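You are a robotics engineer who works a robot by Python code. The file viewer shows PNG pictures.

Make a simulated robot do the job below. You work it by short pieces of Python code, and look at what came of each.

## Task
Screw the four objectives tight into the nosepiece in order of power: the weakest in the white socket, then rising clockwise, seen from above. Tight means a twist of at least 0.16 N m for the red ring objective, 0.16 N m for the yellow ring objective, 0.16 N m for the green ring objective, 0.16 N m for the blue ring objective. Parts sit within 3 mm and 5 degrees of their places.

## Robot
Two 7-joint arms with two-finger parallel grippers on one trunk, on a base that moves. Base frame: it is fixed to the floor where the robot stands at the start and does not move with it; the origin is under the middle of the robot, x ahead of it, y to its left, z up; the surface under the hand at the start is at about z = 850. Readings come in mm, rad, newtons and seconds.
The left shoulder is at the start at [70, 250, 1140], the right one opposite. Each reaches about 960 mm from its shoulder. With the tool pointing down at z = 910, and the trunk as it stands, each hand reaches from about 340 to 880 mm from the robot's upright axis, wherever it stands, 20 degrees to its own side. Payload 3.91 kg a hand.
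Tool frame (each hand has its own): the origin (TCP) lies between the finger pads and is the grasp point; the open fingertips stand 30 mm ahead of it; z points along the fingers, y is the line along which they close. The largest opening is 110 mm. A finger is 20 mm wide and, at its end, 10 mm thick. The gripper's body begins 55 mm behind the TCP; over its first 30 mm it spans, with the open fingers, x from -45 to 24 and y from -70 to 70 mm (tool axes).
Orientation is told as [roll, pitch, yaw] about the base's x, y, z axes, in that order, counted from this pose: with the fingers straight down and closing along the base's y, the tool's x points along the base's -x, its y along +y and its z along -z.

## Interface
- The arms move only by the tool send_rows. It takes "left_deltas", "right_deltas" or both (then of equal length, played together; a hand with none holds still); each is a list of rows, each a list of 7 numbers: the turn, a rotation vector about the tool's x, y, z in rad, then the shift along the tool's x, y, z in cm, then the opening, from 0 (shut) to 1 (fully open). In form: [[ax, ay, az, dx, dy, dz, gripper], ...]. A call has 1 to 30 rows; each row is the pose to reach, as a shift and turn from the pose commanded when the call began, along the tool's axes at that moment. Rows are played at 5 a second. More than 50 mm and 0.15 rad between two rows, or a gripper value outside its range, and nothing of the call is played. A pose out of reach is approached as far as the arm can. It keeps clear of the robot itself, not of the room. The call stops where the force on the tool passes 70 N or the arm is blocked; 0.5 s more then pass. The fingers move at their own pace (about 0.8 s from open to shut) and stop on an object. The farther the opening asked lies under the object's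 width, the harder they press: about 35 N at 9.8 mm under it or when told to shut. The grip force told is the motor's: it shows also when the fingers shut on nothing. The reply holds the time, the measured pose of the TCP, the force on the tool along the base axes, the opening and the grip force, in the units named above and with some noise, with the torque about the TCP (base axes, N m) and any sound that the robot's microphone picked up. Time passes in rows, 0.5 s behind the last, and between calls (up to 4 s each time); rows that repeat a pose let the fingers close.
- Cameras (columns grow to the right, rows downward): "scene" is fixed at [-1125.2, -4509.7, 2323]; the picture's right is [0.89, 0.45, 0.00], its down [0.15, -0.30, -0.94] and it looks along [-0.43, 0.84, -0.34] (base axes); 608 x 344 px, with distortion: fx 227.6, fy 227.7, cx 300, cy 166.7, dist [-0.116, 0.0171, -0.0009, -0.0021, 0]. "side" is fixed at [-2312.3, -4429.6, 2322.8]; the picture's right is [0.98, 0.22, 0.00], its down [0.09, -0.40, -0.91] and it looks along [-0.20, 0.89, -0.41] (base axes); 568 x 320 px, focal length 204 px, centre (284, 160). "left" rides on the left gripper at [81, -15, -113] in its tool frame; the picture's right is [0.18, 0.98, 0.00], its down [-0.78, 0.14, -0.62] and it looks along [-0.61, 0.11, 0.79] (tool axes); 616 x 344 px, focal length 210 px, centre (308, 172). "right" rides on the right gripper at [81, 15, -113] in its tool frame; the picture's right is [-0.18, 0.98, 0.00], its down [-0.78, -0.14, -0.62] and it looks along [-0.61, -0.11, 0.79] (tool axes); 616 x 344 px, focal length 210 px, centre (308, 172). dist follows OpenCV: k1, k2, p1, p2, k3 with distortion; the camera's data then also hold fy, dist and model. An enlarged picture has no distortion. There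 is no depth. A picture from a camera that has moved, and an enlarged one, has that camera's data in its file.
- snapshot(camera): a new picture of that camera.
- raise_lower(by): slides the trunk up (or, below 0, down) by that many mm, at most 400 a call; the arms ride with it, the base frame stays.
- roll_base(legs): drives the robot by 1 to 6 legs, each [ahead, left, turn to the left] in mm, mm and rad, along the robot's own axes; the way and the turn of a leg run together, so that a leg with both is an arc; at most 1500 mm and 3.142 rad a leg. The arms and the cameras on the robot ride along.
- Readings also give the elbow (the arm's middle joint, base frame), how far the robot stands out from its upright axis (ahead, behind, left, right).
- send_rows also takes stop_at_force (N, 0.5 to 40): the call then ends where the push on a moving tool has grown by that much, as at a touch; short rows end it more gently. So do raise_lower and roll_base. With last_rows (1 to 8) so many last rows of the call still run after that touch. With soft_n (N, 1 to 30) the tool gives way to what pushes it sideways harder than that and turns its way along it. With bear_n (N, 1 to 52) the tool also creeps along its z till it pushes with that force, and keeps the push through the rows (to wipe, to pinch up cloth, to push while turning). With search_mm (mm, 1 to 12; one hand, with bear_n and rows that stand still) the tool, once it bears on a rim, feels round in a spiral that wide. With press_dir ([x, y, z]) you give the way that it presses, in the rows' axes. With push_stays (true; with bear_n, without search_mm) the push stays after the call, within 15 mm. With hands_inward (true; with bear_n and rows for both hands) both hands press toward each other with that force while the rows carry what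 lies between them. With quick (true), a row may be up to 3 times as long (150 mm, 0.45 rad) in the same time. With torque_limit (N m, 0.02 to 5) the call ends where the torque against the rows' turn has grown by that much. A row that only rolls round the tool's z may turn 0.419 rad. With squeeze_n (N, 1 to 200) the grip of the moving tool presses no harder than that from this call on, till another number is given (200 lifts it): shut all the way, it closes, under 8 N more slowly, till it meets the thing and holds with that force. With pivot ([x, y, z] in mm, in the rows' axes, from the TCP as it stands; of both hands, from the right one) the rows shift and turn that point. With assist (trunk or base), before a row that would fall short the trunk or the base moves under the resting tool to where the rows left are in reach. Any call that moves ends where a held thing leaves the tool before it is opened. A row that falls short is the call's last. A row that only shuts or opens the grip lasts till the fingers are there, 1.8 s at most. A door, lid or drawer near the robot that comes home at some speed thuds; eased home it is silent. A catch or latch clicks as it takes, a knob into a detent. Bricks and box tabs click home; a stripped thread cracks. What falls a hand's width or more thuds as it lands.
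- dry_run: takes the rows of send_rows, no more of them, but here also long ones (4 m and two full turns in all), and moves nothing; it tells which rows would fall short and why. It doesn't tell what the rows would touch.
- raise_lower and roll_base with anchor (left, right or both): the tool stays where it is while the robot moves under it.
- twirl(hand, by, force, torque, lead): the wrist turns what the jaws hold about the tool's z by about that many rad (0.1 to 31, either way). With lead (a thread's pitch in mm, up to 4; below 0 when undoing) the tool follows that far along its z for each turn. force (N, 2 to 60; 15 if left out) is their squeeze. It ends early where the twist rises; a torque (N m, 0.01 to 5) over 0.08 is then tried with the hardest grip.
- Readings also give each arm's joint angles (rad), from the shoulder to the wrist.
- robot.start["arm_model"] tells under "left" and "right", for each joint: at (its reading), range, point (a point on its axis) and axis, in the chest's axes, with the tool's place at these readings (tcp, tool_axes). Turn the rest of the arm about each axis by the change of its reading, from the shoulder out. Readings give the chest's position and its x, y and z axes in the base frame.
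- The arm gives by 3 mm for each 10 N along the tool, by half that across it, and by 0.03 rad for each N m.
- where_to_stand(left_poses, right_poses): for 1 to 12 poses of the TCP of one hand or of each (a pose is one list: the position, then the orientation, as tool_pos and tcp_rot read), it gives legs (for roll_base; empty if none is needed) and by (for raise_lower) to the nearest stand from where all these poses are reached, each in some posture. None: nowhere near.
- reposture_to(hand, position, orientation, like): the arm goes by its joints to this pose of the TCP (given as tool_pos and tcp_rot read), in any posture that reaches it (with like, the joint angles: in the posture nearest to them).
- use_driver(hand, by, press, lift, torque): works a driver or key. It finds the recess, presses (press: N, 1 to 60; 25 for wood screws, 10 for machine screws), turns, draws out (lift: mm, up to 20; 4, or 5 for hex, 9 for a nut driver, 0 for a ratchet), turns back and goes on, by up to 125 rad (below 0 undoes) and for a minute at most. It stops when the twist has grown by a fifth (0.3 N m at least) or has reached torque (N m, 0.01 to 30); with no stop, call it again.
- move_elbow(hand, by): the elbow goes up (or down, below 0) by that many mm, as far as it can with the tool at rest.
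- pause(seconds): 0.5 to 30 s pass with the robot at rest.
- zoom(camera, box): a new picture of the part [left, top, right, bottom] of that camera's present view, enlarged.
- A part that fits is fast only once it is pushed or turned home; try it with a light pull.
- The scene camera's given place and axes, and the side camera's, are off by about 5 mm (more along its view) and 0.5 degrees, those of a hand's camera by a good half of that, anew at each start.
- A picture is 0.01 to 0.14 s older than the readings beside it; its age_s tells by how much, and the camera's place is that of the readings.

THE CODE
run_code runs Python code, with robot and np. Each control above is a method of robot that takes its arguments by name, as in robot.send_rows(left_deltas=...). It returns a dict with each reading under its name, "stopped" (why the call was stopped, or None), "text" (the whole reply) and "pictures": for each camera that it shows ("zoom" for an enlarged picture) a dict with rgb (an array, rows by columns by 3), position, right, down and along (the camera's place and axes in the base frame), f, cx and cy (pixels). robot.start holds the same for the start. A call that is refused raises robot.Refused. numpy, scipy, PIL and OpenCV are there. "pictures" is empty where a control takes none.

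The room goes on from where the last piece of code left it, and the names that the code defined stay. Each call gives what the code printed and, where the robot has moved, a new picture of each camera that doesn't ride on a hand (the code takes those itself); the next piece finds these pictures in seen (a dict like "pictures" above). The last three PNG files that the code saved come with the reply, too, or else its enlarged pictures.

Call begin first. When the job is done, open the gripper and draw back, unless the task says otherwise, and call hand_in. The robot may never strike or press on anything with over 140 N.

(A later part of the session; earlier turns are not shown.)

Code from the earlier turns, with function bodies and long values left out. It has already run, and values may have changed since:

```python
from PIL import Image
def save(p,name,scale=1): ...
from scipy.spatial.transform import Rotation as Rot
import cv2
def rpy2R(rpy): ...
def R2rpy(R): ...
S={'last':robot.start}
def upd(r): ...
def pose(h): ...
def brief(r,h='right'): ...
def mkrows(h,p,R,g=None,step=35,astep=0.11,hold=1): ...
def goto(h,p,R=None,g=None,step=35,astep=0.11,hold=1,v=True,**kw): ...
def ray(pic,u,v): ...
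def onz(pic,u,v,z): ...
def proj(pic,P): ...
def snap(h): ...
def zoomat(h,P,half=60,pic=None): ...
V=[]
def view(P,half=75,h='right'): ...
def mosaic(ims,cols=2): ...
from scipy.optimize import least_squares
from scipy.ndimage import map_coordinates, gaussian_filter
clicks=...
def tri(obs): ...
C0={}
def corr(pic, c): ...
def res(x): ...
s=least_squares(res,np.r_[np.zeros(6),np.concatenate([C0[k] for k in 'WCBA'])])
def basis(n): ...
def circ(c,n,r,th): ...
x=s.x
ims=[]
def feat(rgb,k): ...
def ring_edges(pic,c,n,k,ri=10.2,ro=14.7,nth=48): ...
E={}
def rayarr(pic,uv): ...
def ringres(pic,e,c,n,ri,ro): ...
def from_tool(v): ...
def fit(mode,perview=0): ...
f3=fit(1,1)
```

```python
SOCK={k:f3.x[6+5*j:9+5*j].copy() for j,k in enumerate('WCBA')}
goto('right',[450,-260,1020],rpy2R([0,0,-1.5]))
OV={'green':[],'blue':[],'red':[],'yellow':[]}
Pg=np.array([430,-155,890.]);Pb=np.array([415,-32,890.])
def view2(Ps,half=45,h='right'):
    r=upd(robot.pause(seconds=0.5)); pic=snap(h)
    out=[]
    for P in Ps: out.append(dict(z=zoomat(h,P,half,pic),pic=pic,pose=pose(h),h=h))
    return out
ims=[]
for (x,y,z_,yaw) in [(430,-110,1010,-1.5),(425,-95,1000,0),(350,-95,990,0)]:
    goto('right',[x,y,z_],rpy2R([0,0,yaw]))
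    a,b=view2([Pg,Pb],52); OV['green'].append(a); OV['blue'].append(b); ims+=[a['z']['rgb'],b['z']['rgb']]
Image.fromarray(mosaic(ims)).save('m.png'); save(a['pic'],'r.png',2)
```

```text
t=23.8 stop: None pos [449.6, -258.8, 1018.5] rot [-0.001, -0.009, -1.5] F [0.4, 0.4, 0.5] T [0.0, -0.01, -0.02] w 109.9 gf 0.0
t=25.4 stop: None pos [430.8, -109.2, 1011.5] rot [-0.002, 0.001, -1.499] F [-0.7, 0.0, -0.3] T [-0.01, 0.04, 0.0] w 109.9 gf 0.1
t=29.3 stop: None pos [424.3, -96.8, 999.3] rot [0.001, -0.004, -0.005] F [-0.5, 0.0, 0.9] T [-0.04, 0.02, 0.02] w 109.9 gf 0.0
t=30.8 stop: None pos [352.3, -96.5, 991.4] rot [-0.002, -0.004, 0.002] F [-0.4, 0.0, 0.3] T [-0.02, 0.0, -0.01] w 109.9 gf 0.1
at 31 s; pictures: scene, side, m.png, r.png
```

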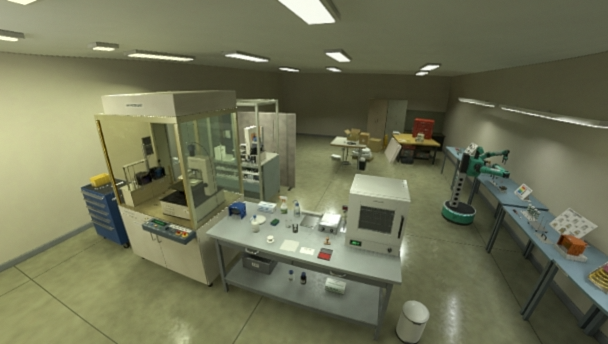

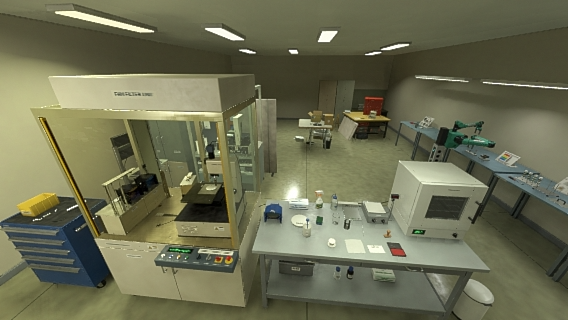

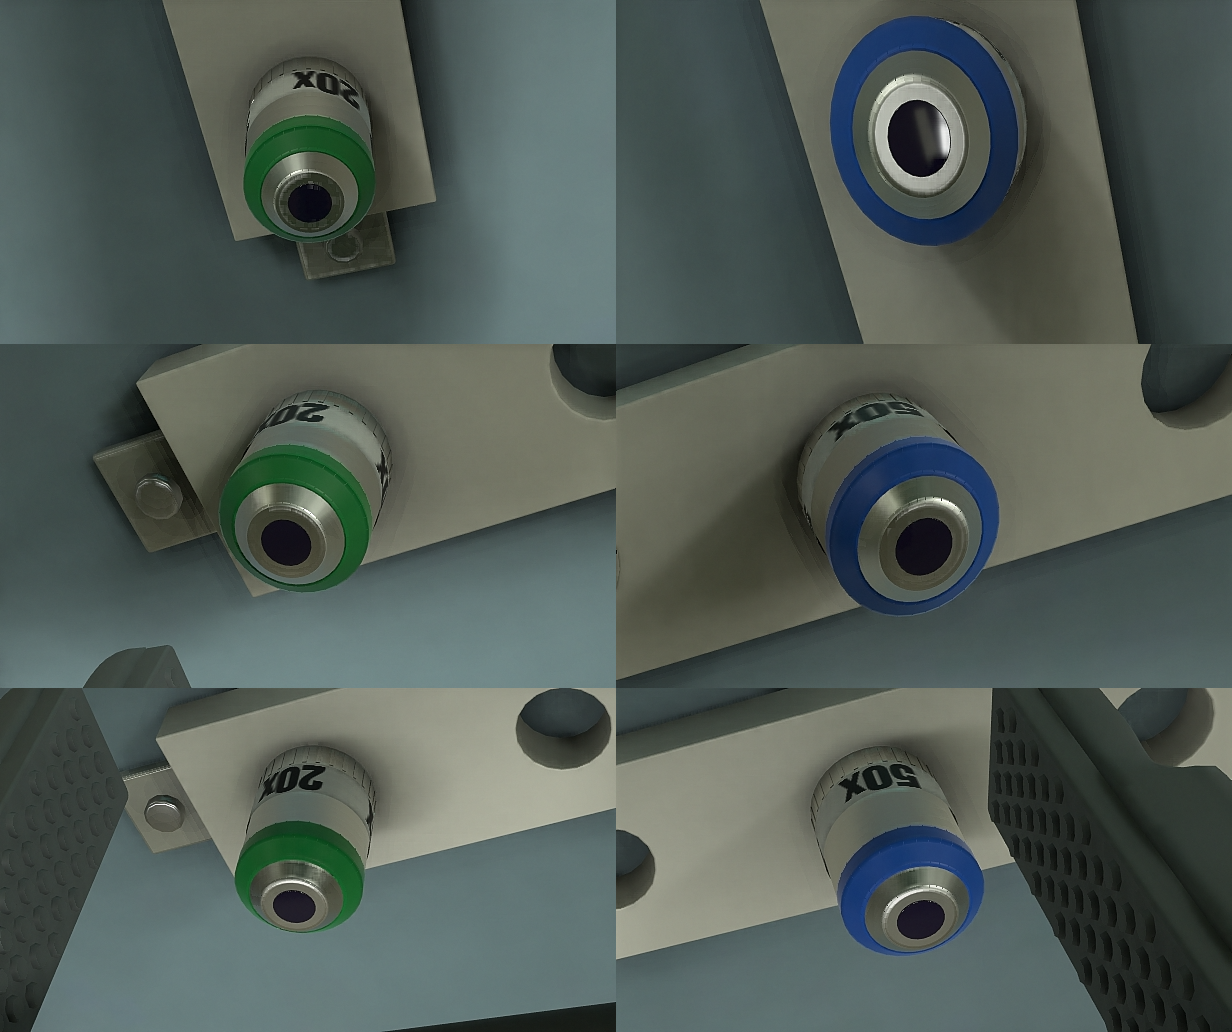

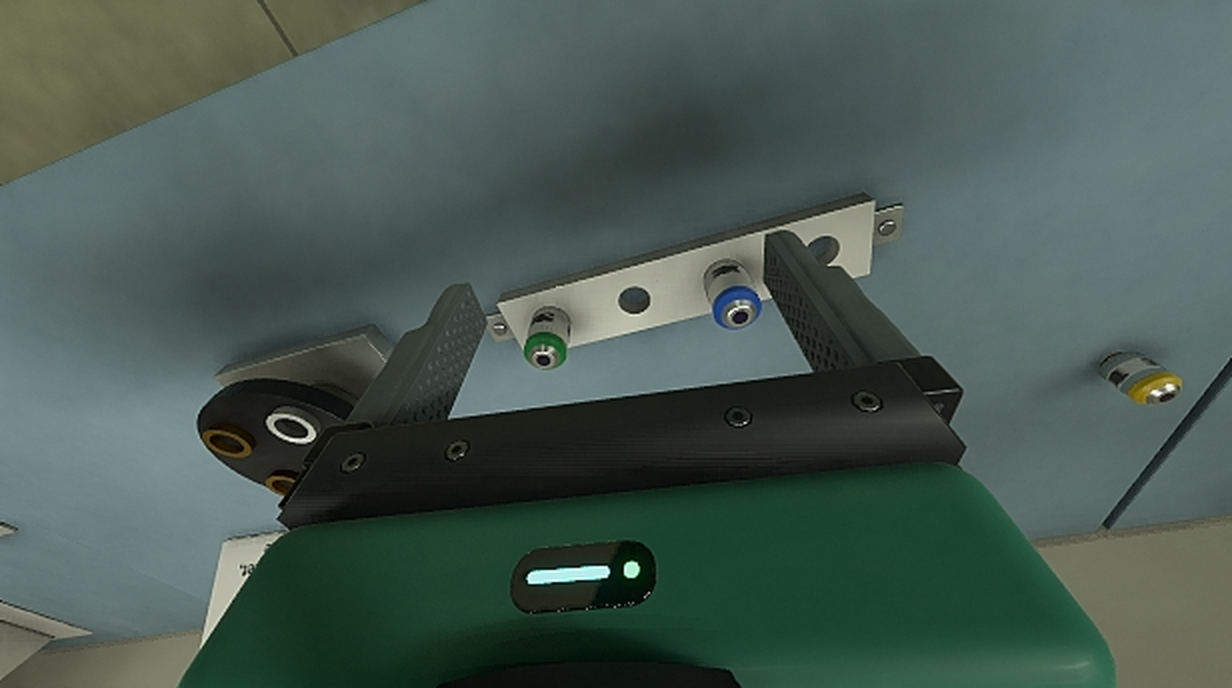

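```python
cal=f3.x[:6].copy()
def cp(v): 
    return corr(from_tool(v),cal) if v['h']=='right' else v['z']
for k,pts in (('green',[(310,203),(286,199),(294,219)]),('blue',[(303,138),(307,203),(304,231)])):
    print(k,tri([(cp(v),uv) for v,uv in zip(OV[k],pts)]))
goto('left',[420,520,1200],rpy2R([0,0,0.4]))
Pr=np.array([588,73,875.]);Py=np.array([555,268,880.])
ims=[]
for (x,y,z_,yaw) in [(500,60,990,0),(590,70,990,0),(590,70,990,-1.2)]:
    goto('right',[x,y,z_],rpy2R([0,0,yaw]))
    a,=view2([Pr],52); OV['red'].append(a); ims+=[a['z']['rgb']]
Image.fromarray(mosaic(ims)).save('m.png'); save(a['pic'],'r.png',2)
print(S['last']['text'])
```

```text
green (array([ 431.136, -155.208,  907.124]), [array([-0.8, -0.2]), array([-0.8,  2.4]), array([ 0.7, -1.3])])
blue (array([416.282, -36.975, 910.736]), [array([-0.8,  0.3]), array([0.2, 1.9]), array([-0.1, -1. ])])
t=34.7 stop: None pos [417.6, 519.2, 1201.7] rot [-0.002, 0.002, 0.397] F [0.4, -0.5, -0.3] T [0.0, 0.0, 0.01] w 110.1 gf 0.0
t=36.7 stop: None pos [496.1, 61.3, 986.8] rot [-0.002, 0.001, 0.002] F [0.0, 0.2, 0.5] T [0.0, 0.0, -0.01] w 109.9 gf 0.0
t=38.8 stop: None pos [590.0, 68.7, 992.1] rot [-0.002, 0.001, 0.002] F [-0.8, 0.0, -0.7] T [0.0, 0.0, 0.0] w 109.9 gf 0.1
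t=41.9 stop: None pos [590.5, 70.3, 990.7] rot [-0.001, -0.001, -1.204] F [-1.1, -0.2, 0.2] T [0.02, 0.01, 0.04] w 109.9 gf 0.1
clock: 42.4
left_tool_pos: [417.4, 520.2, 1202.6]
left_tcp_rot: [-0.002, 0.002, 0.395]
left_wrist_force: [0.2, 0.4, -0.7]
left_mean force: [-0.09, 0.04, 0.09]
left_ft_torque: [0.0, 0.01, 0.0]
left_grip_width: 110.1
left_gripper_force: 0.1
left_joint angles: [2.923, 1.347, -2.377, 1.803, -1.203, 2.023, -2.318]
left_elbow: [107.5, 638.1, 1225.1]
right_tool_pos: [590.5, 70.3, 990.7]
right_tcp_rot: [0.001, -0.002, -1.201]
right_wrist_force: [-0.2, -0.6, -0.4]
right_mean force: [-0.05, -0.07, -0.29]
right_ft_torque: [-0.01, 0.0, 0.0]
right_grip_width: 109.9
right_gripper_force: 0.0
right_joint angles: [1.669, 0.131, -1.562, 1.426, -1.482, 1.606, -0.642]
right_elbow: [466.7, -282.4, 1168.9]
trunk travel left (down, up): [-568.0, 372.0]
robot x, y, heading: [-0.5, 0.3, -0.001]
stands out: [659.0, 290.0, 714.0, 344.0]
chest position: [3.6, 1.3, 1129.2]
chest axes: [[1.0, 0.0, -0.0034], [0.0, 1.0, -0.002], [0.0034, 0.002, 1.0]]
at 42 s; pictures: scene, side, m.png, r.png
```

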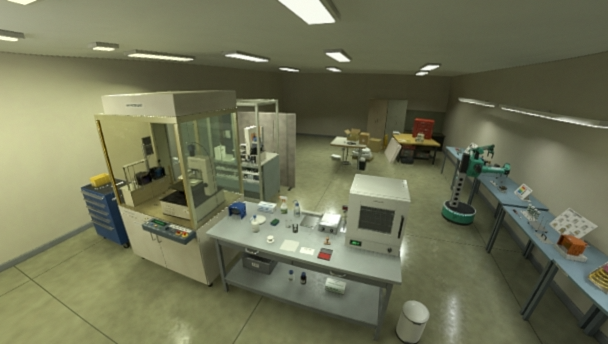

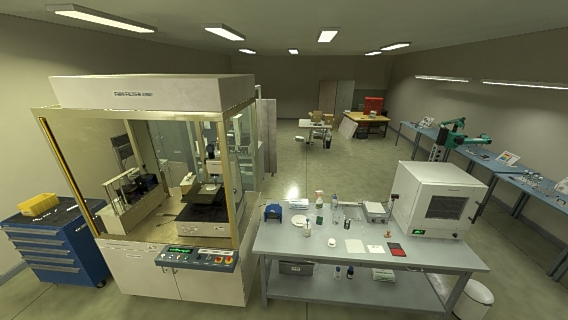

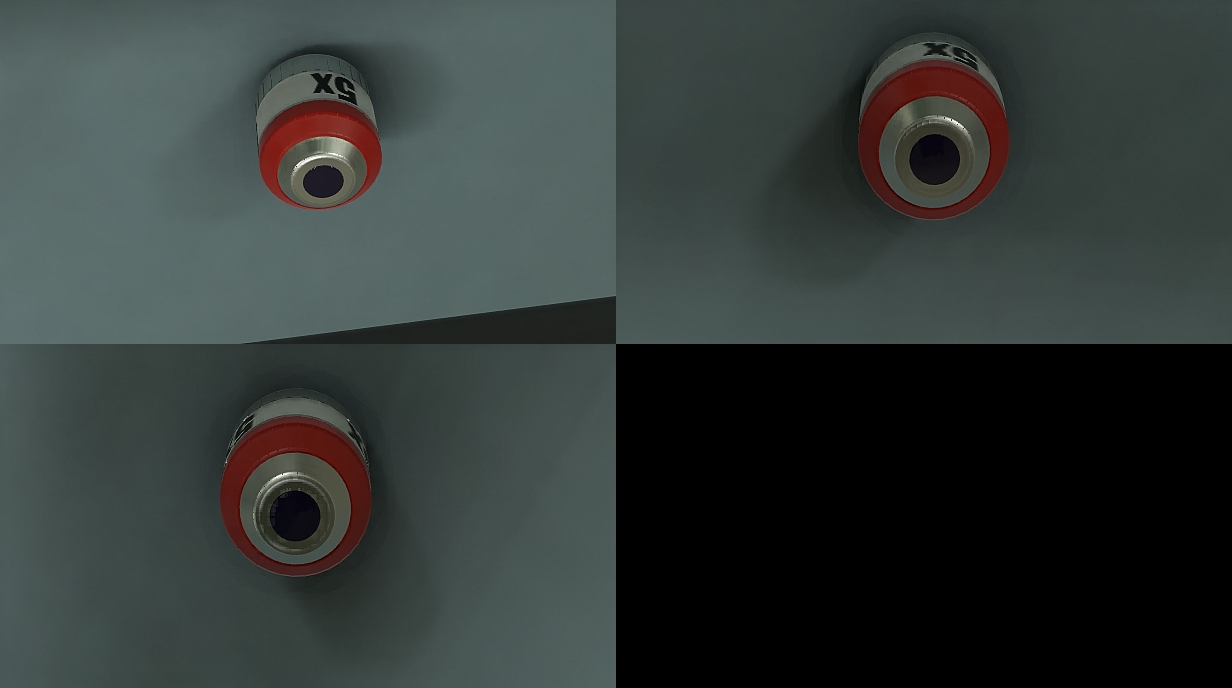

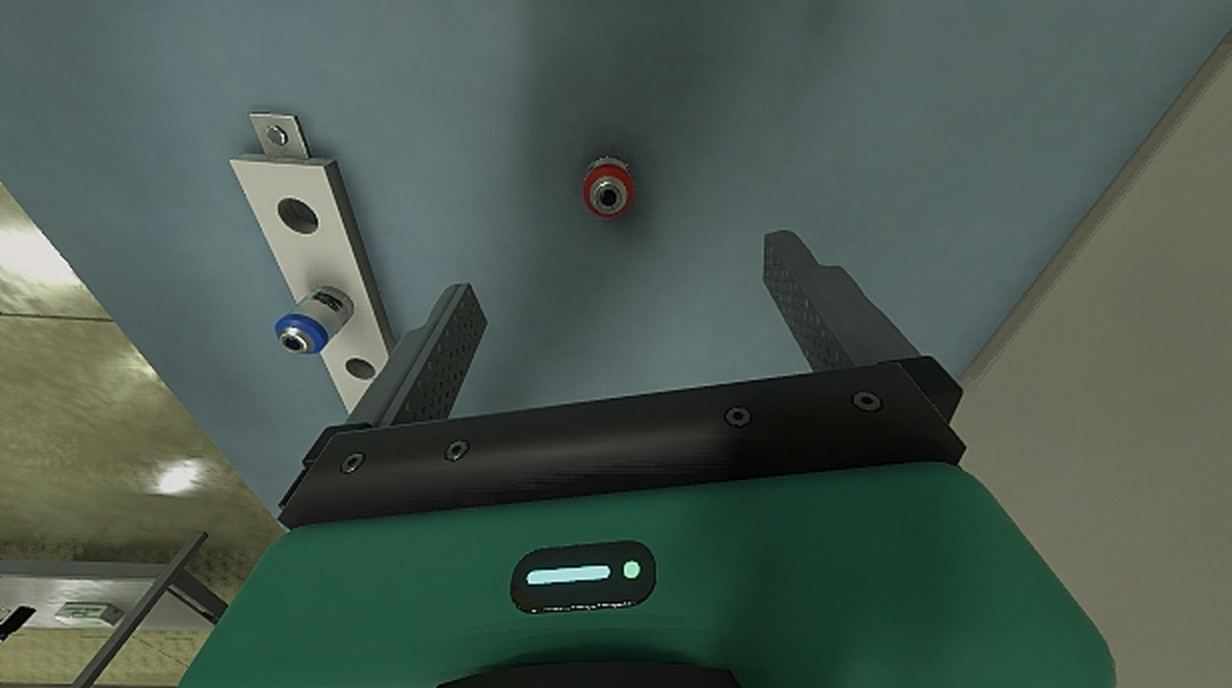

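```python
TOP={'green':np.array([431.1,-155.2,907.1]),'blue':np.array([416.3,-37.0,910.7])}
P,e=tri([(cp(v),uv) for v,uv in zip(OV['red'],[(323,181),(318.5,159),(295,172)])]); print('red',P,e); TOP['red']=P
ims=[]
for (x,y,z_,yaw) in [(555,265,1000,-0.6),(555,265,1000,0.6),(480,230,1000,0.4)]:
    goto('right',[x,y,z_],rpy2R([0,0,yaw]))
    a,=view2([Py],52); OV['yellow'].append(a); ims+=[a['z']['rgb']]
Image.fromarray(mosaic(ims)).save('m.png'); save(a['pic'],'r.png',2)
print(S['last']['text'])
```

```text
red [585.817  75.907 884.558] [array([-2.,  3.]), array([-2.6, -0.2]), array([-1. , -6.4])]
t=44.3 stop: None pos [554.7, 264.4, 1001.5] rot [0.001, 0.006, -0.599] F [-0.4, 0.2, -0.6] T [0.0, 0.0, 0.02] w 109.9 gf 0.0
t=47.3 stop: None pos [555.3, 264.4, 1000.0] rot [0.004, -0.006, 0.599] F [-0.3, 0.0, 0.4] T [0.01, 0.01, -0.02] w 109.9 gf 0.1
t=49.0 stop: None pos [480.3, 232.4, 1002.6] rot [-0.003, -0.003, 0.401] F [0.0, 0.1, 0.3] T [0.0, -0.02, 0.01] w 109.9 gf 0.1
clock: 49.5
left_tool_pos: [418.6, 518.9, 1201.8]
left_tcp_rot: [-0.002, 0.002, 0.395]
left_wrist_force: [-0.2, 0.6, -0.5]
left_mean force: [-0.04, -0.53, -0.28]
left_ft_torque: [-0.01, 0.0, 0.01]
left_grip_width: 110.1
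left_gripper_force: 0.0
left_joint angles: [2.922, 1.346, -2.377, 1.805, -1.201, 2.021, -2.316]
left_elbow: [106.4, 637.8, 1228.2]
right_tool_pos: [480.1, 232.3, 1002.7]
right_tcp_rot: [-0.005, -0.001, 0.403]
right_wrist_force: [-0.2, -1.0, -0.7]
right_mean force: [-0.15, -0.12, -0.73]
right_ft_torque: [0.03, 0.0, 0.04]
right_grip_width: 109.9
right_gripper_force: 0.1
right_joint angles: [1.681, -0.229, -1.513, 1.328, -1.482, 1.627, -1.981]
right_elbow: [452.0, -137.9, 1174.7]
trunk travel left (down, up): [-568.0, 372.0]
robot x, y, heading: [-0.5, 0.3, -0.001]
stands out: [531.0, 290.0, 715.0, 318.0]
chest position: [3.6, 3.1, 1129.1]
chest axes: [[1.0, 0.0, -0.0032], [0.0, 1.0, -0.0027], [0.0032, 0.0027, 1.0]]
at 50 s; pictures: scene, side, m.png, r.png
```

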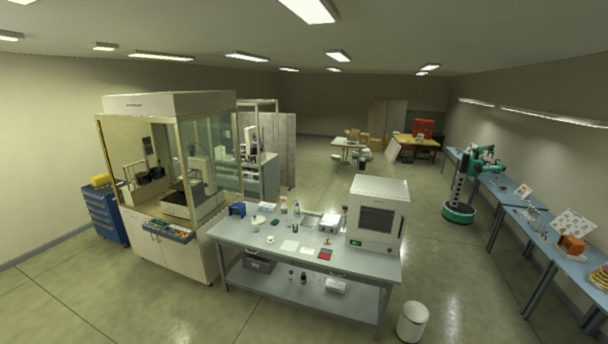

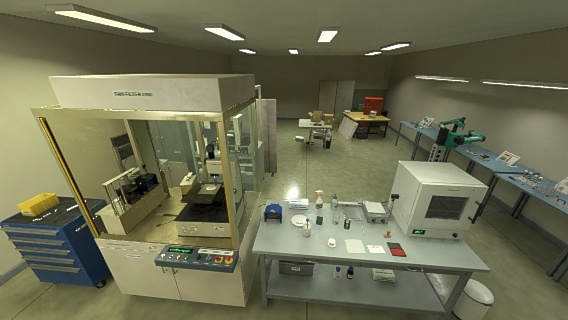

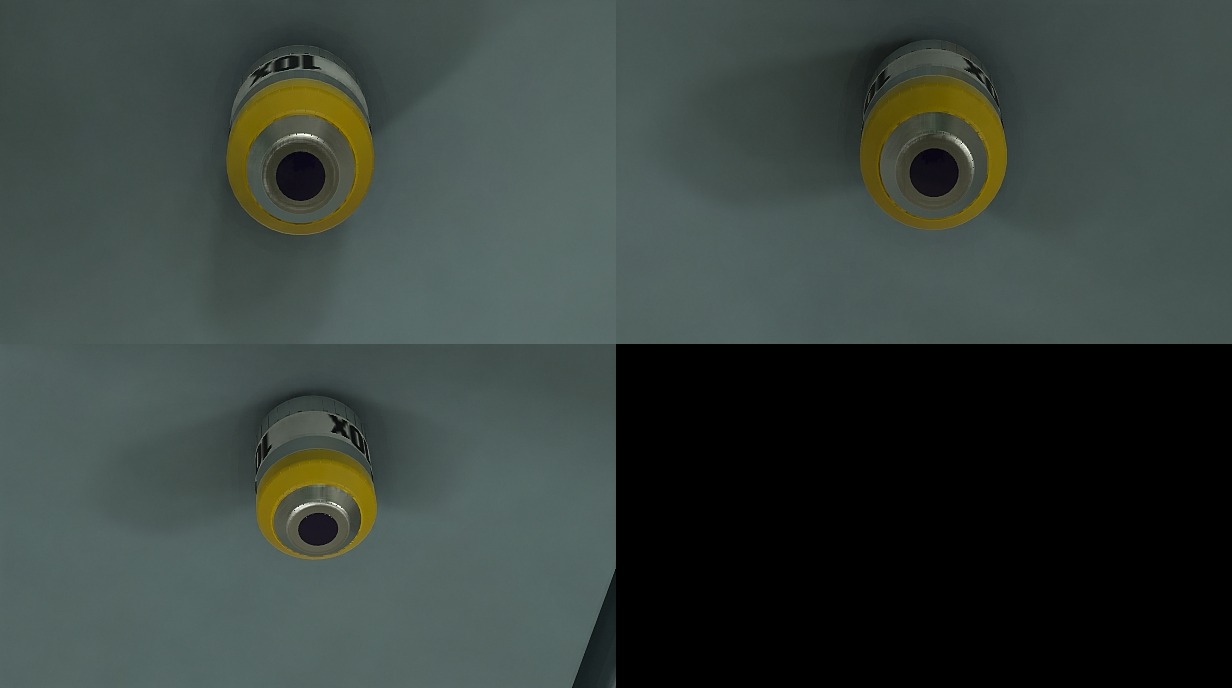

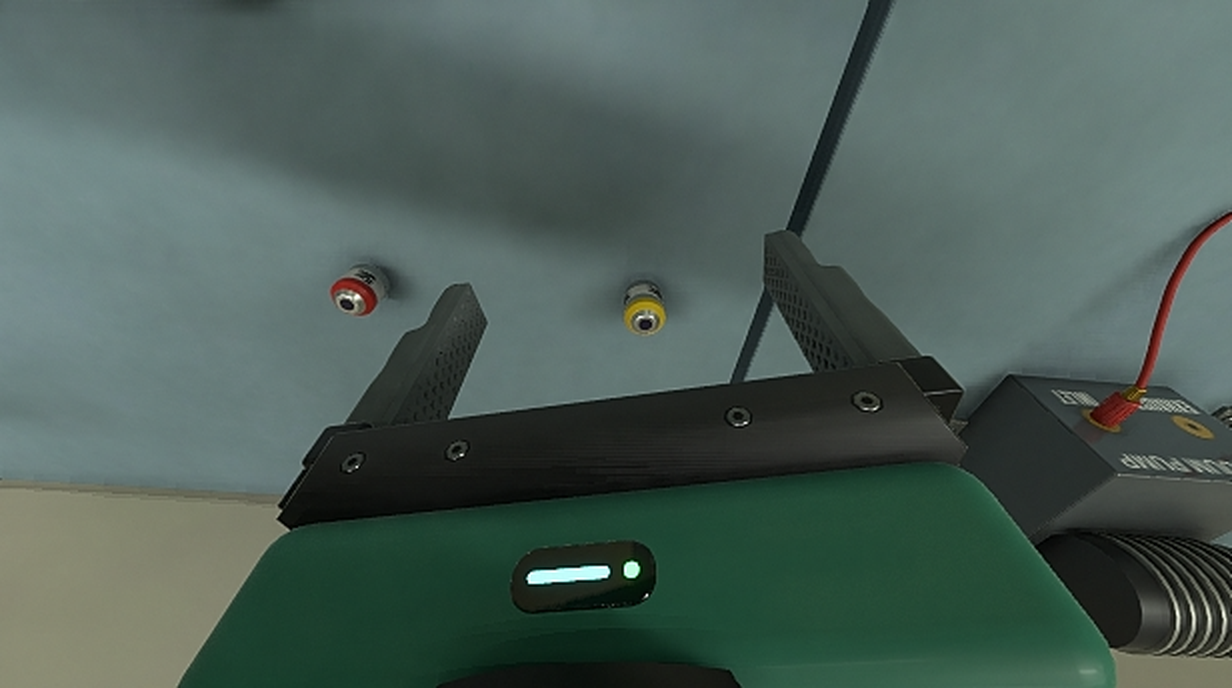

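```python
P,e=tri([(cp(v),uv) for v,uv in zip(OV['yellow'],[(300.5,176),(318,172.5),(318,185)])]); print('yellow',P,e); TOP['yellow']=P
goto('right',[586,76,1000],rpy2R([0,0,0.6]))
Rl=rpy2R([0,-0.8,-0.6])
rows=mkrows('left',[400,230,1000],Rl)
print(robot.dry_run(left_deltas=rows)['text'])
rows=mkrows('left',[400,230,925],Rl)
print(robot.dry_run(left_deltas=rows)['text'])
print(S['last']['text'])
```

```text
yellow [553.134 268.442 892.036] [array([-1.2, -2.9]), array([0.5, 2.4]), array([-2. ,  0.4])]
t=51.4 stop: None pos [584.7, 76.6, 1000.0] rot [0.004, -0.001, 0.595] F [-0.2, -0.3, 0.5] T [0.01, -0.01, 0.0] w 109.9 gf 0.1
left hand would fall short: row 9, 10, 11, 12, 13 (row 9: joint 4 at its end (1 is at the shoulder); short by 14.0 mm and 0.052 rad; the last pose is in reach with the trunk moved by -200.0 mm; with assist the robot looks for a place from which the rows are in reach)
left hand would fall short: row 9, 10, 11, 12, 13 (row 9: joint 4 at its end (1 is at the shoulder); short by 35.0 mm and 0.105 rad; the last pose is in reach with the trunk moved by 100.0 mm; with assist the robot looks for a place from which the rows are in reach)
clock: 51.4
left_tool_pos: [418.3, 520.5, 1202.6]
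left_tcp_rot: [-0.003, 0.002, 0.397]
left_wrist_force: [0.3, 0.4, -0.6]
left_ft_torque: [0.01, -0.03, 0.01]
left_grip_width: 110.1
left_gripper_force: 0.0
left_joint angles: [2.923, 1.347, -2.377, 1.803, -1.203, 2.023, -2.318]
left_elbow: [106.1, 635.6, 1224.3]
right_tool_pos: [584.7, 76.6, 1000.0]
right_tcp_rot: [0.004, -0.001, 0.595]
right_wrist_force: [-0.2, -0.3, 0.5]
right_ft_torque: [0.01, -0.01, 0.0]
right_grip_width: 109.9
right_gripper_force: 0.1
right_joint angles: [1.653, 0.12, -1.518, 1.428, -1.499, 1.641, -2.428]
right_elbow: [467.1, -277.4, 1162.0]
right joints allow a turn about the tool's z of: [5.411, -0.524]
trunk travel left (down, up): [-568.0, 372.0]
robot x, y, heading: [-0.5, 0.3, -0.001]
stands out: [637.0, 290.0, 714.0, 341.0]
chest position: [3.8, 2.8, 1129.1]
chest axes: [[1.0, 0.0, -0.0033], [0.0, 1.0, -0.0024], [0.0033, 0.0024, 1.0]]
at 51 s; pictures: scene, side
```

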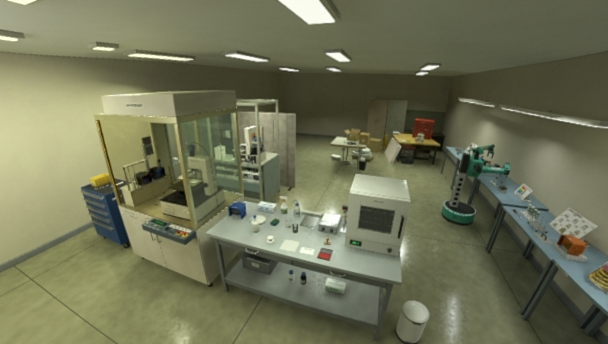

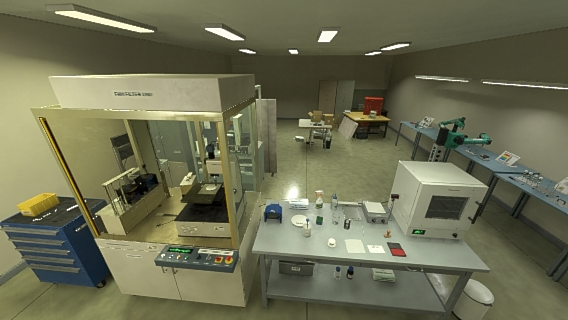

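```python
for p_,yaw in [([660,240,1000],-1.9),([660,240,935],-1.9),([640,330,950],-1.65),([480,330,950],-1.1)]:
    rows=mkrows('left',p_,rpy2R([0,-0.8,yaw]))
    print(p_,len(rows),robot.dry_run(left_deltas=rows)['text'])
print(onz(a['pic'],500,190,850),onz(a['pic'],480,210,850))
```

```text
[660, 240, 1000] 23 left hand would fall short: row 11, 12, 13, 14, 15, 16, 17, 18, 19, 20, 21, 22, 23 (row 11: joint 6, 7 at its end (1 is at the shoulder); short by 20.0 mm and 0.122 rad; another posture of the arm reaches the last pose; with assist the robot looks for a place from which the rows are in reach)
[660, 240, 935] 23 left hand would fall short: row 9, 10, 11, 12, 13, 14, 15, 16, 17, 18, 19, 20, 21, 22, 23 (row 9: joint 7 at its end (1 is at the shoulder); short by 17.0 mm and 0.087 rad; another posture of the arm reaches the last pose; with assist the robot looks for a place from which the rows are in reach)
[640, 330, 950] 21 left hand would fall short: row 8, 9, 10, 11, 12, 13, 14, 15, 16, 17, 18, 19, 20, 21 (row 8: joint 7 at its end (1 is at the shoulder); short by 5.0 mm and 0.035 rad; another posture of the arm reaches the last pose; with assist the robot looks for a place from which the rows are in reach)
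[480, 330, 950] 17 left hand would fall short: row 10, 11, 12, 13, 14, 15, 16, 17 (row 10: joint 3, 7 at its end (1 is at the shoulder); short by 8.0 mm and 0.052 rad; another posture of the arm reaches the last pose; with assist the robot looks for a place from which the rows are in reach)
[566.948 591.376 850.   ] [618.634 594.265 850.   ]
at 51 s; pictures: scene, side
```

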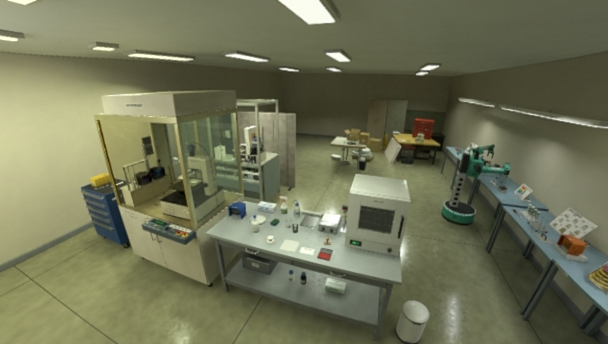

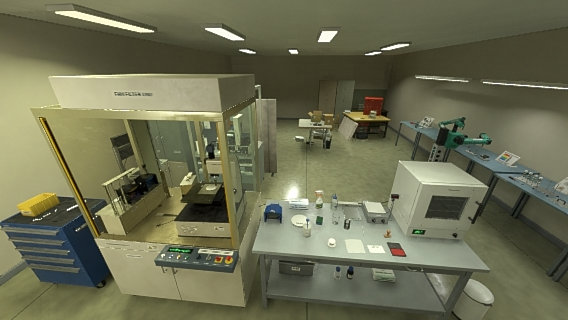

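```python
Rt=rpy2R([0,-0.75,0.3])
rows=mkrows('right',[580,-10,1000],Rt); print(robot.dry_run(right_deltas=rows)['text'])
goto('right',[580,-10,1000],Rt)
goto('right',[580,-10,935],Rt)
a,b=view2([TOP['red']-[0,0,17],TOP['yellow']-[0,0,20]],52)
SV={'red':a,'yellow':b}
save(a['z'],'z1.png',2); save(b['z'],'z2.png',2); save(a['pic'],'r.png',2)
```

```text
every row is in reach
t=53.5 stop: None pos [581.7, -12.0, 1000.7] rot [0.0, -0.75, 0.307] F [0.6, -0.1, -0.6] T [-0.02, 0.05, -0.03] w 109.9 gf 0.0
t=54.6 stop: None pos [578.3, -9.4, 934.5] rot [-0.002, -0.749, 0.298] F [0.6, -0.1, 0.1] T [-0.02, -0.01, 0.02] w 109.9 gf 0.1
at 55 s; pictures: scene, side, z1.png, z2.png, r.png
```

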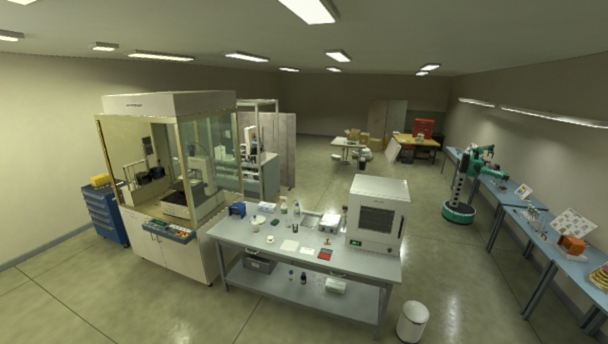

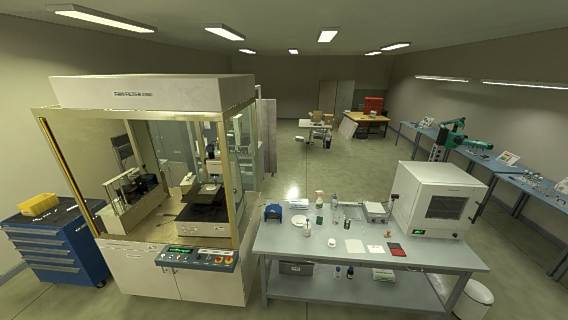

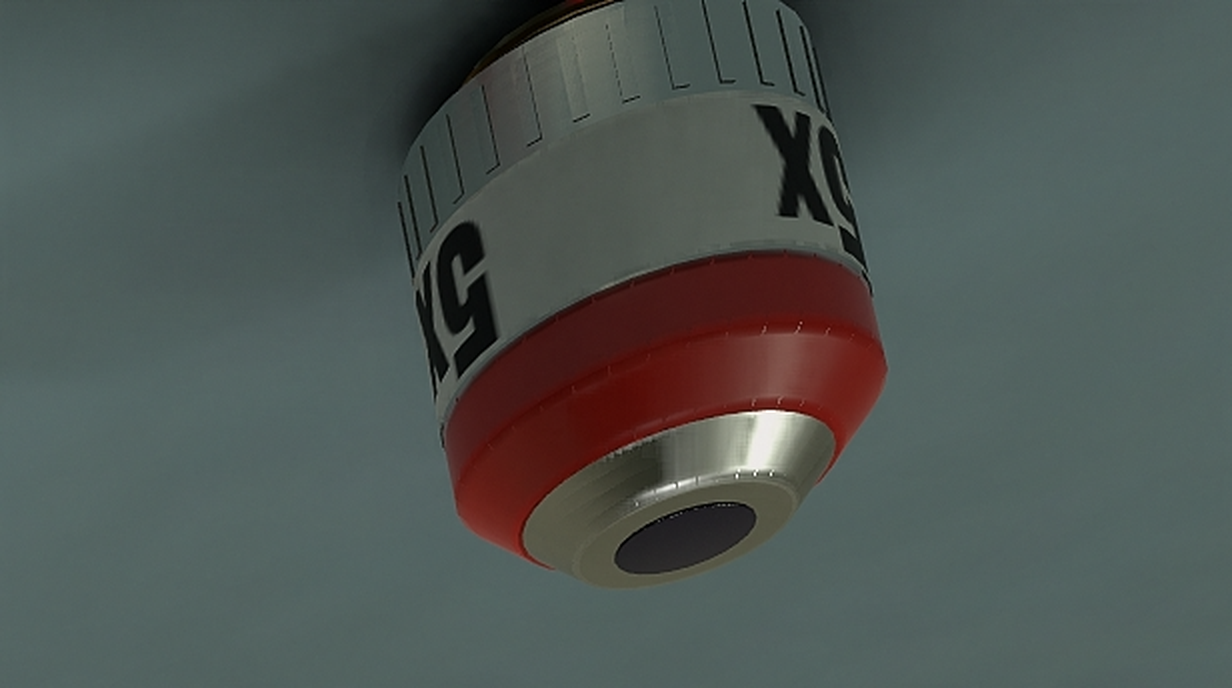

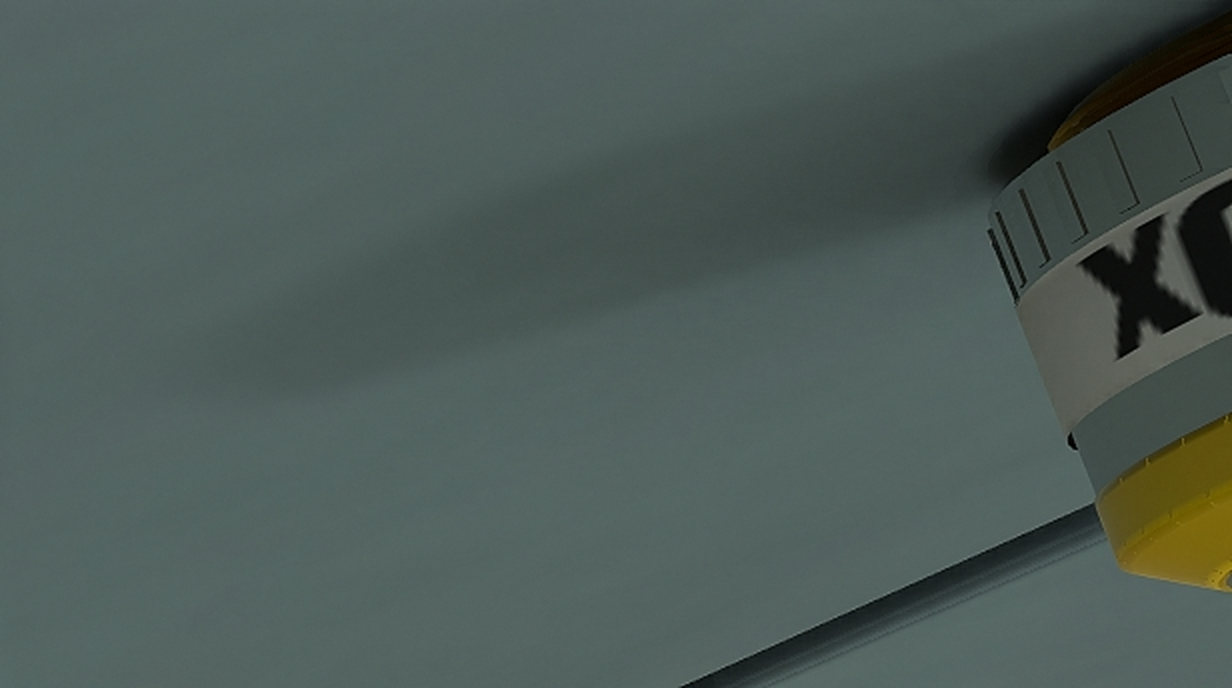

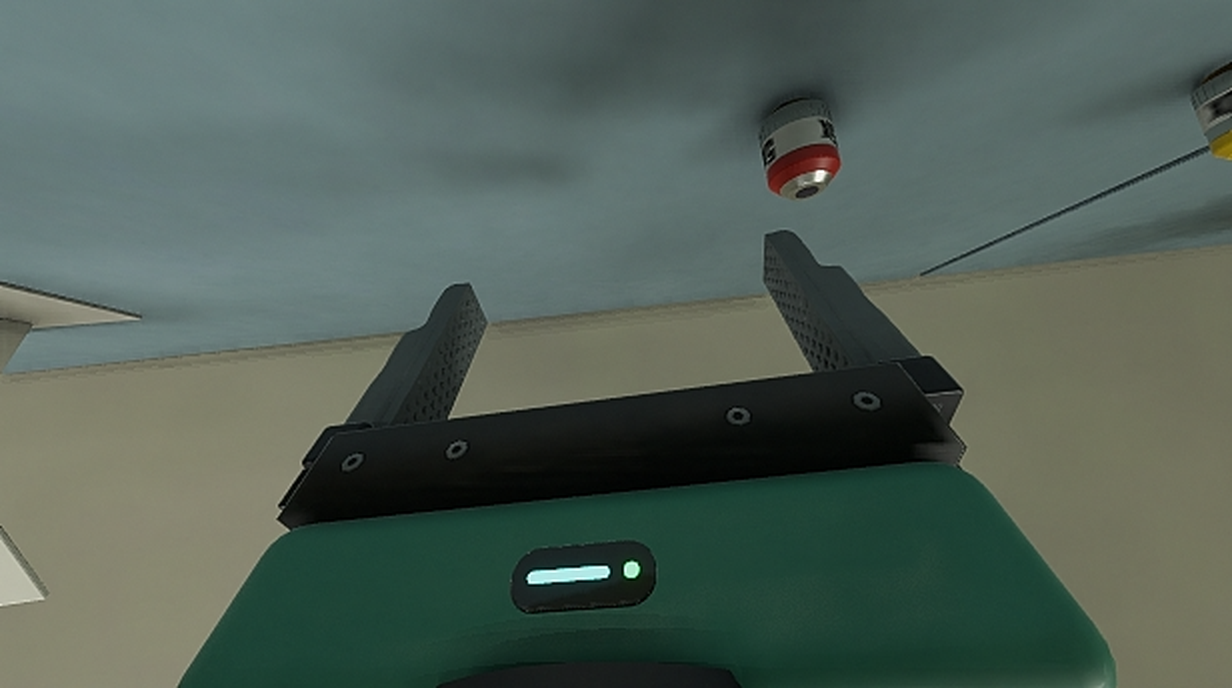

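```python
a,=view2([TOP['red']-[0,0,19]],64)
pic=cp(a); 
P,e=tri([(cp(v),uv) for v,uv in zip(OV['red']+[SV['red']],[(323,181),(318.5,159),(295,172),(342.5,269)])]); print(P,e)
c=onz(cp(SV['red']),342.5,269,P[2]); print(c)
im=cv2.resize(pic['rgb'],None,fx=2,fy=2,interpolation=cv2.INTER_CUBIC); im=np.clip(im*1.6,0,255).astype(np.uint8)
for dz,r_,col in [(0,4.5,(255,255,0)),(-8,14,(0,255,0)),(-13,14,(0,255,255)),(-29,14,(255,0,255)),(-34.5,10,(255,255,255))]:
    for q in proj(pic,circ(c+[0,0,dz],[0,0,1],r_,np.linspace(0,2*np.pi,60))): cv2.circle(im,(int(q[0]*2),int(q[1]*2)),1,col,-1)
Image.fromarray(im).save('z1.png')
```

```text
[585.27   76.244 885.771] [array([-0.2,  4.2]), array([-1. , -1.2]), array([-3.9, -6.6]), array([-5.4,  0.5])]
[585.168  77.006 885.771]
at 56 s; pictures: scene, side, z1.png
```

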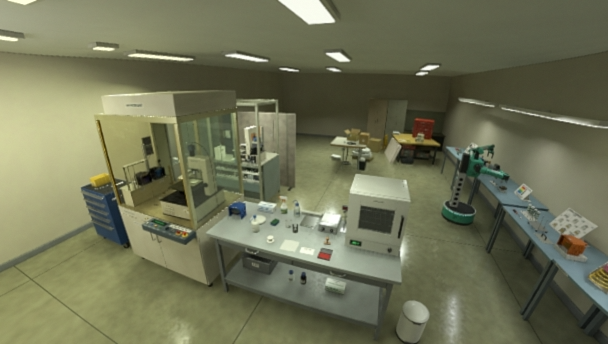

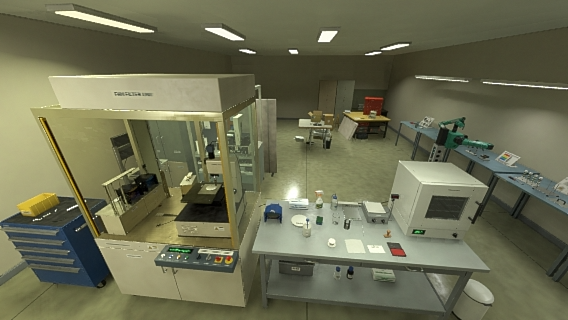

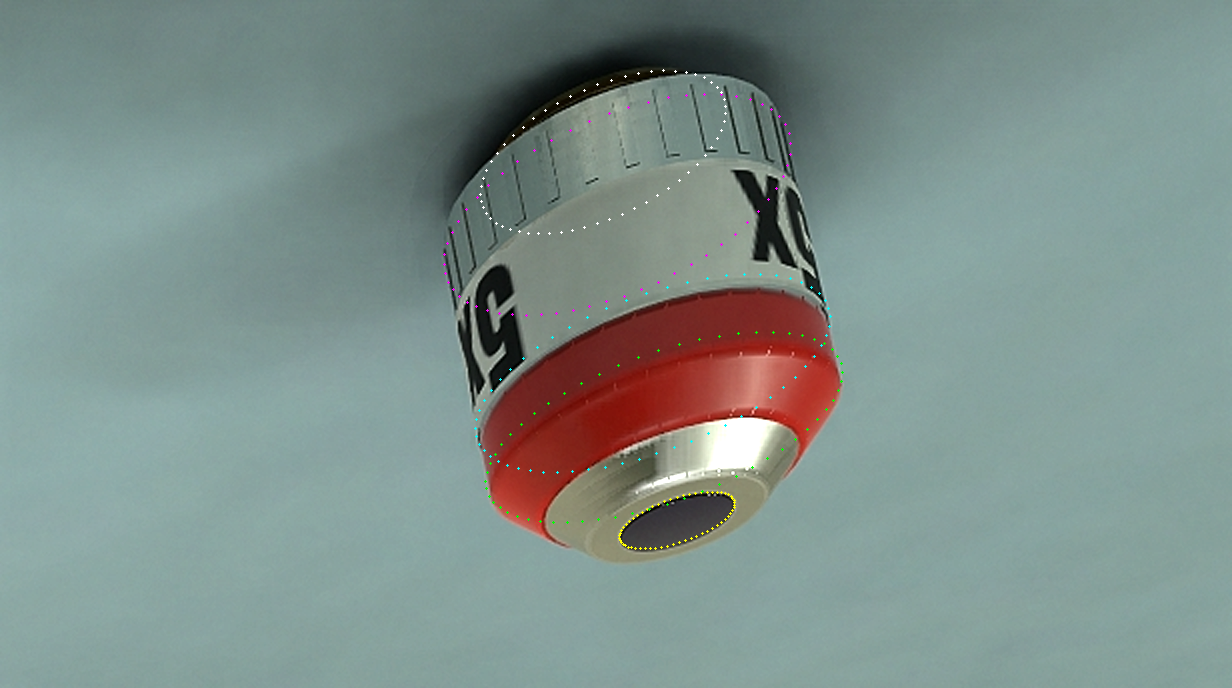

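```python
TOP['red']=np.array([585.3,76.3,885.5])
def settle(h,p,R,g=None,n=3,tol=0.35,**kw):
    for i in range(n):
        r=goto(h,p,R,g,hold=2,v=False,**kw)
        if r['stopped']: break
        q,Rq=pose(h)
        if np.linalg.norm(q-p)<tol and Rot.from_matrix(Rq.T@R).magnitude()<0.004: break
    brief(r,h); return r
def lens(v,guess,rad=4.5,dbg=False):
    # centre of the dark front lens
    pic=cp(v); rgb=pic['rgb'].astype(float)
    u0=proj(pic,guess); rp=pic['f']*rad/np.linalg.norm(guess-pic['position'])
    g=gaussian_filter(rgb[...,1],0.7); 
    yy,xx=np.mgrid[:g.shape[0],:g.shape[1]]
    m=((rgb[...,2]-rgb[...,1]>3)&(g<70)&(rgb[...,2]<90)&(np.hypot(xx-u0[0],yy-u0[1])<rp*1.9)).astype(np.uint8)
    m=cv2.morphologyEx(m,cv2.MORPH_OPEN,np.ones((3,3),np.uint8)); m=cv2.morphologyEx(m,cv2.MORPH_CLOSE,np.ones((7,7),np.uint8))
    cs,_=cv2.findContours(m,cv2.RETR_EXTERNAL,cv2.CHAIN_APPROX_NONE); c=max(cs,key=cv2.contourArea)
    hull=cv2.convexHull(c); M=cv2.moments(hull); uv=np.array([M['m10'],M['m01']])/M['m00']
    im=pic['rgb'].copy(); cv2.drawContours(im,[hull],-1,(0,255,0),1)
    # range from size
    P=onz(pic,*uv,guess[2]); pts=np.array([onz(pic,*q,guess[2]) for q in hull[:,0].astype(float)])
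    return P,np.linalg.norm(pts-pts.mean(0),axis=1).mean(),im,uv
goto('right',[580,20,990],Rt)
Rg=rpy2R([0,0,0.3])
goto('right',[585,76,980],Rg,g=0.5)
settle('right',np.r_[TOP['red'][:2],925],Rg)
a,=view2([TOP['red']],70)
P,rad,im,uv=lens(a,TOP['red']); print(P,rad,uv,'in tool',a['pose'][1].T@(P-a['pose'][0]))
Image.fromarray(im).resize((1232,688)).save('z1.png'); save(a['pic'],'r.png',2)
```

```text
t=56.5 stop: None pos [581.0, 20.0, 988.7] rot [0.0, -0.745, 0.298] F [0.9, -0.4, 0.0] T [-0.01, -0.01, -0.03] w 109.9 gf 0.1
t=58.5 stop: None pos [584.1, 75.1, 979.1] rot [-0.002, -0.006, 0.306] F [0.8, 0.2, 0.1] T [0.0, -0.01, -0.02] w 55.0 gf 0.1
t=60.9 stop: None pos [581.9, 75.3, 923.4] rot [-0.006, 0.002, 0.307] F [0.7, -0.1, -0.5] T [-0.01, -0.01, 0.0] w 55.0 gf 0.0
Traceback (most recent call last):
  File "code15", line 29, in <module>
    P,rad,im,uv=lens(a,TOP['red']); print(P,rad,uv,'in tool',a['pose'][1].T@(P-a['pose'][0]))
                ~~~~^^^^^^^^^^^^^^
  File "code15", line 18, in lens
    cs,_=cv2.findContours(m,cv2.RETR_EXTERNAL,cv2.CHAIN_APPROX_NONE); c=max(cs,key=cv2.contourArea)
                                                                        ~~~^^^^^^^^^^^^^^^^^^^^^^^^
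ValueError: max() iterable argument is empty
at 61 s; pictures: scene, side, 122_zoom.png
```

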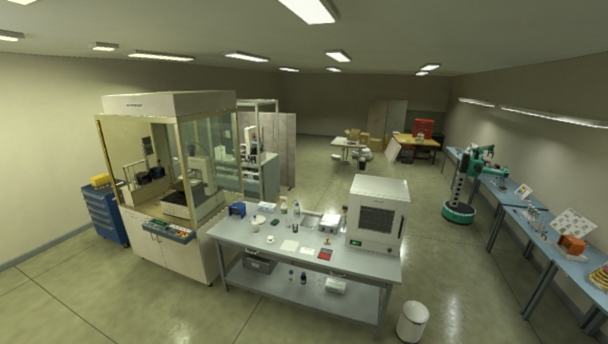

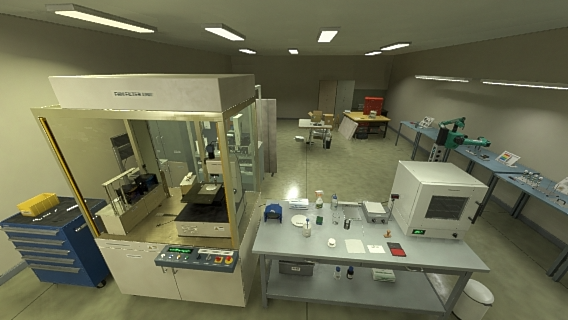

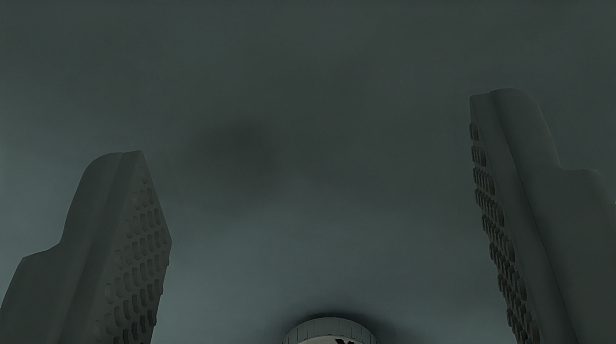

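```python
print(S['last']['text'])
p=snap('right'); save(p,'r.png',2); print({k:v for k,v in p.items() if k!='rgb'}); print({k:v for k,v in a['z'].items() if k!='rgb'})
print(proj(p,TOP['red']), proj(a['z'],TOP['red']))
z=robot.zoom(camera='scene',box=[480,165,535,200]); save(z['pictures']['zoom'],'z3.png',2)
```

```text
clock: 61.4
left_tool_pos: [418.3, 520.0, 1201.6]
left_tcp_rot: [-0.002, 0.002, 0.395]
left_wrist_force: [-0.2, -0.4, 0.3]
left_mean force: [-0.06, -0.17, -0.22]
left_ft_torque: [0.01, 0.0, 0.01]
left_grip_width: 110.1
left_gripper_force: 0.1
left_joint angles: [2.923, 1.347, -2.377, 1.803, -1.201, 2.023, -2.318]
left_elbow: [106.1, 635.6, 1224.3]
right_tool_pos: [581.9, 75.4, 923.3]
right_tcp_rot: [-0.006, 0.002, 0.307]
right_wrist_force: [-0.5, -0.5, -0.5]
right_mean force: [-0.03, 0.05, 0.51]
right_ft_torque: [0.04, 0.01, 0.0]
right_grip_width: 55.0
right_gripper_force: 0.1
right_joint angles: [1.536, 0.12, -1.559, 1.445, -1.609, 1.576, -2.122]
right_elbow: [469.5, -279.9, 1114.8]
trunk travel left (down, up): [-568.0, 372.0]
robot x, y, heading: [-0.5, 0.3, -0.001]
stands out: [631.0, 290.0, 714.0, 340.0]
chest position: [4.6, 2.6, 1129.1]
chest axes: [[1.0, 0.0, -0.0034], [0.0, 1.0, -0.002], [0.0034, 0.002, 1.0]]
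{'position': array([ 500.3,   67.2, 1037.2]), 'right': array([-0.125,  0.992, -0.005]), 'down': array([0.782, 0.102, 0.614]), 'along': array([ 0.61 ,  0.073, -0.789]), 'f': 209.7, 'cx': 308.0, 'cy': 172.0, 'age_s': 0.026}
{'position': array([ 500.3,   67.2, 1037.2]), 'right': array([-0.125,  0.992, -0.005]), 'down': array([0.782, 0.102, 0.614]), 'along': array([ 0.61 ,  0.073, -0.789]), 'f': 922.6, 'cx': 312.4, 'cy': 310.1, 'age_s': 0.026}
[307.007 140.607] [308.031 171.981]
at 61 s; pictures: r.png, z3.png
```

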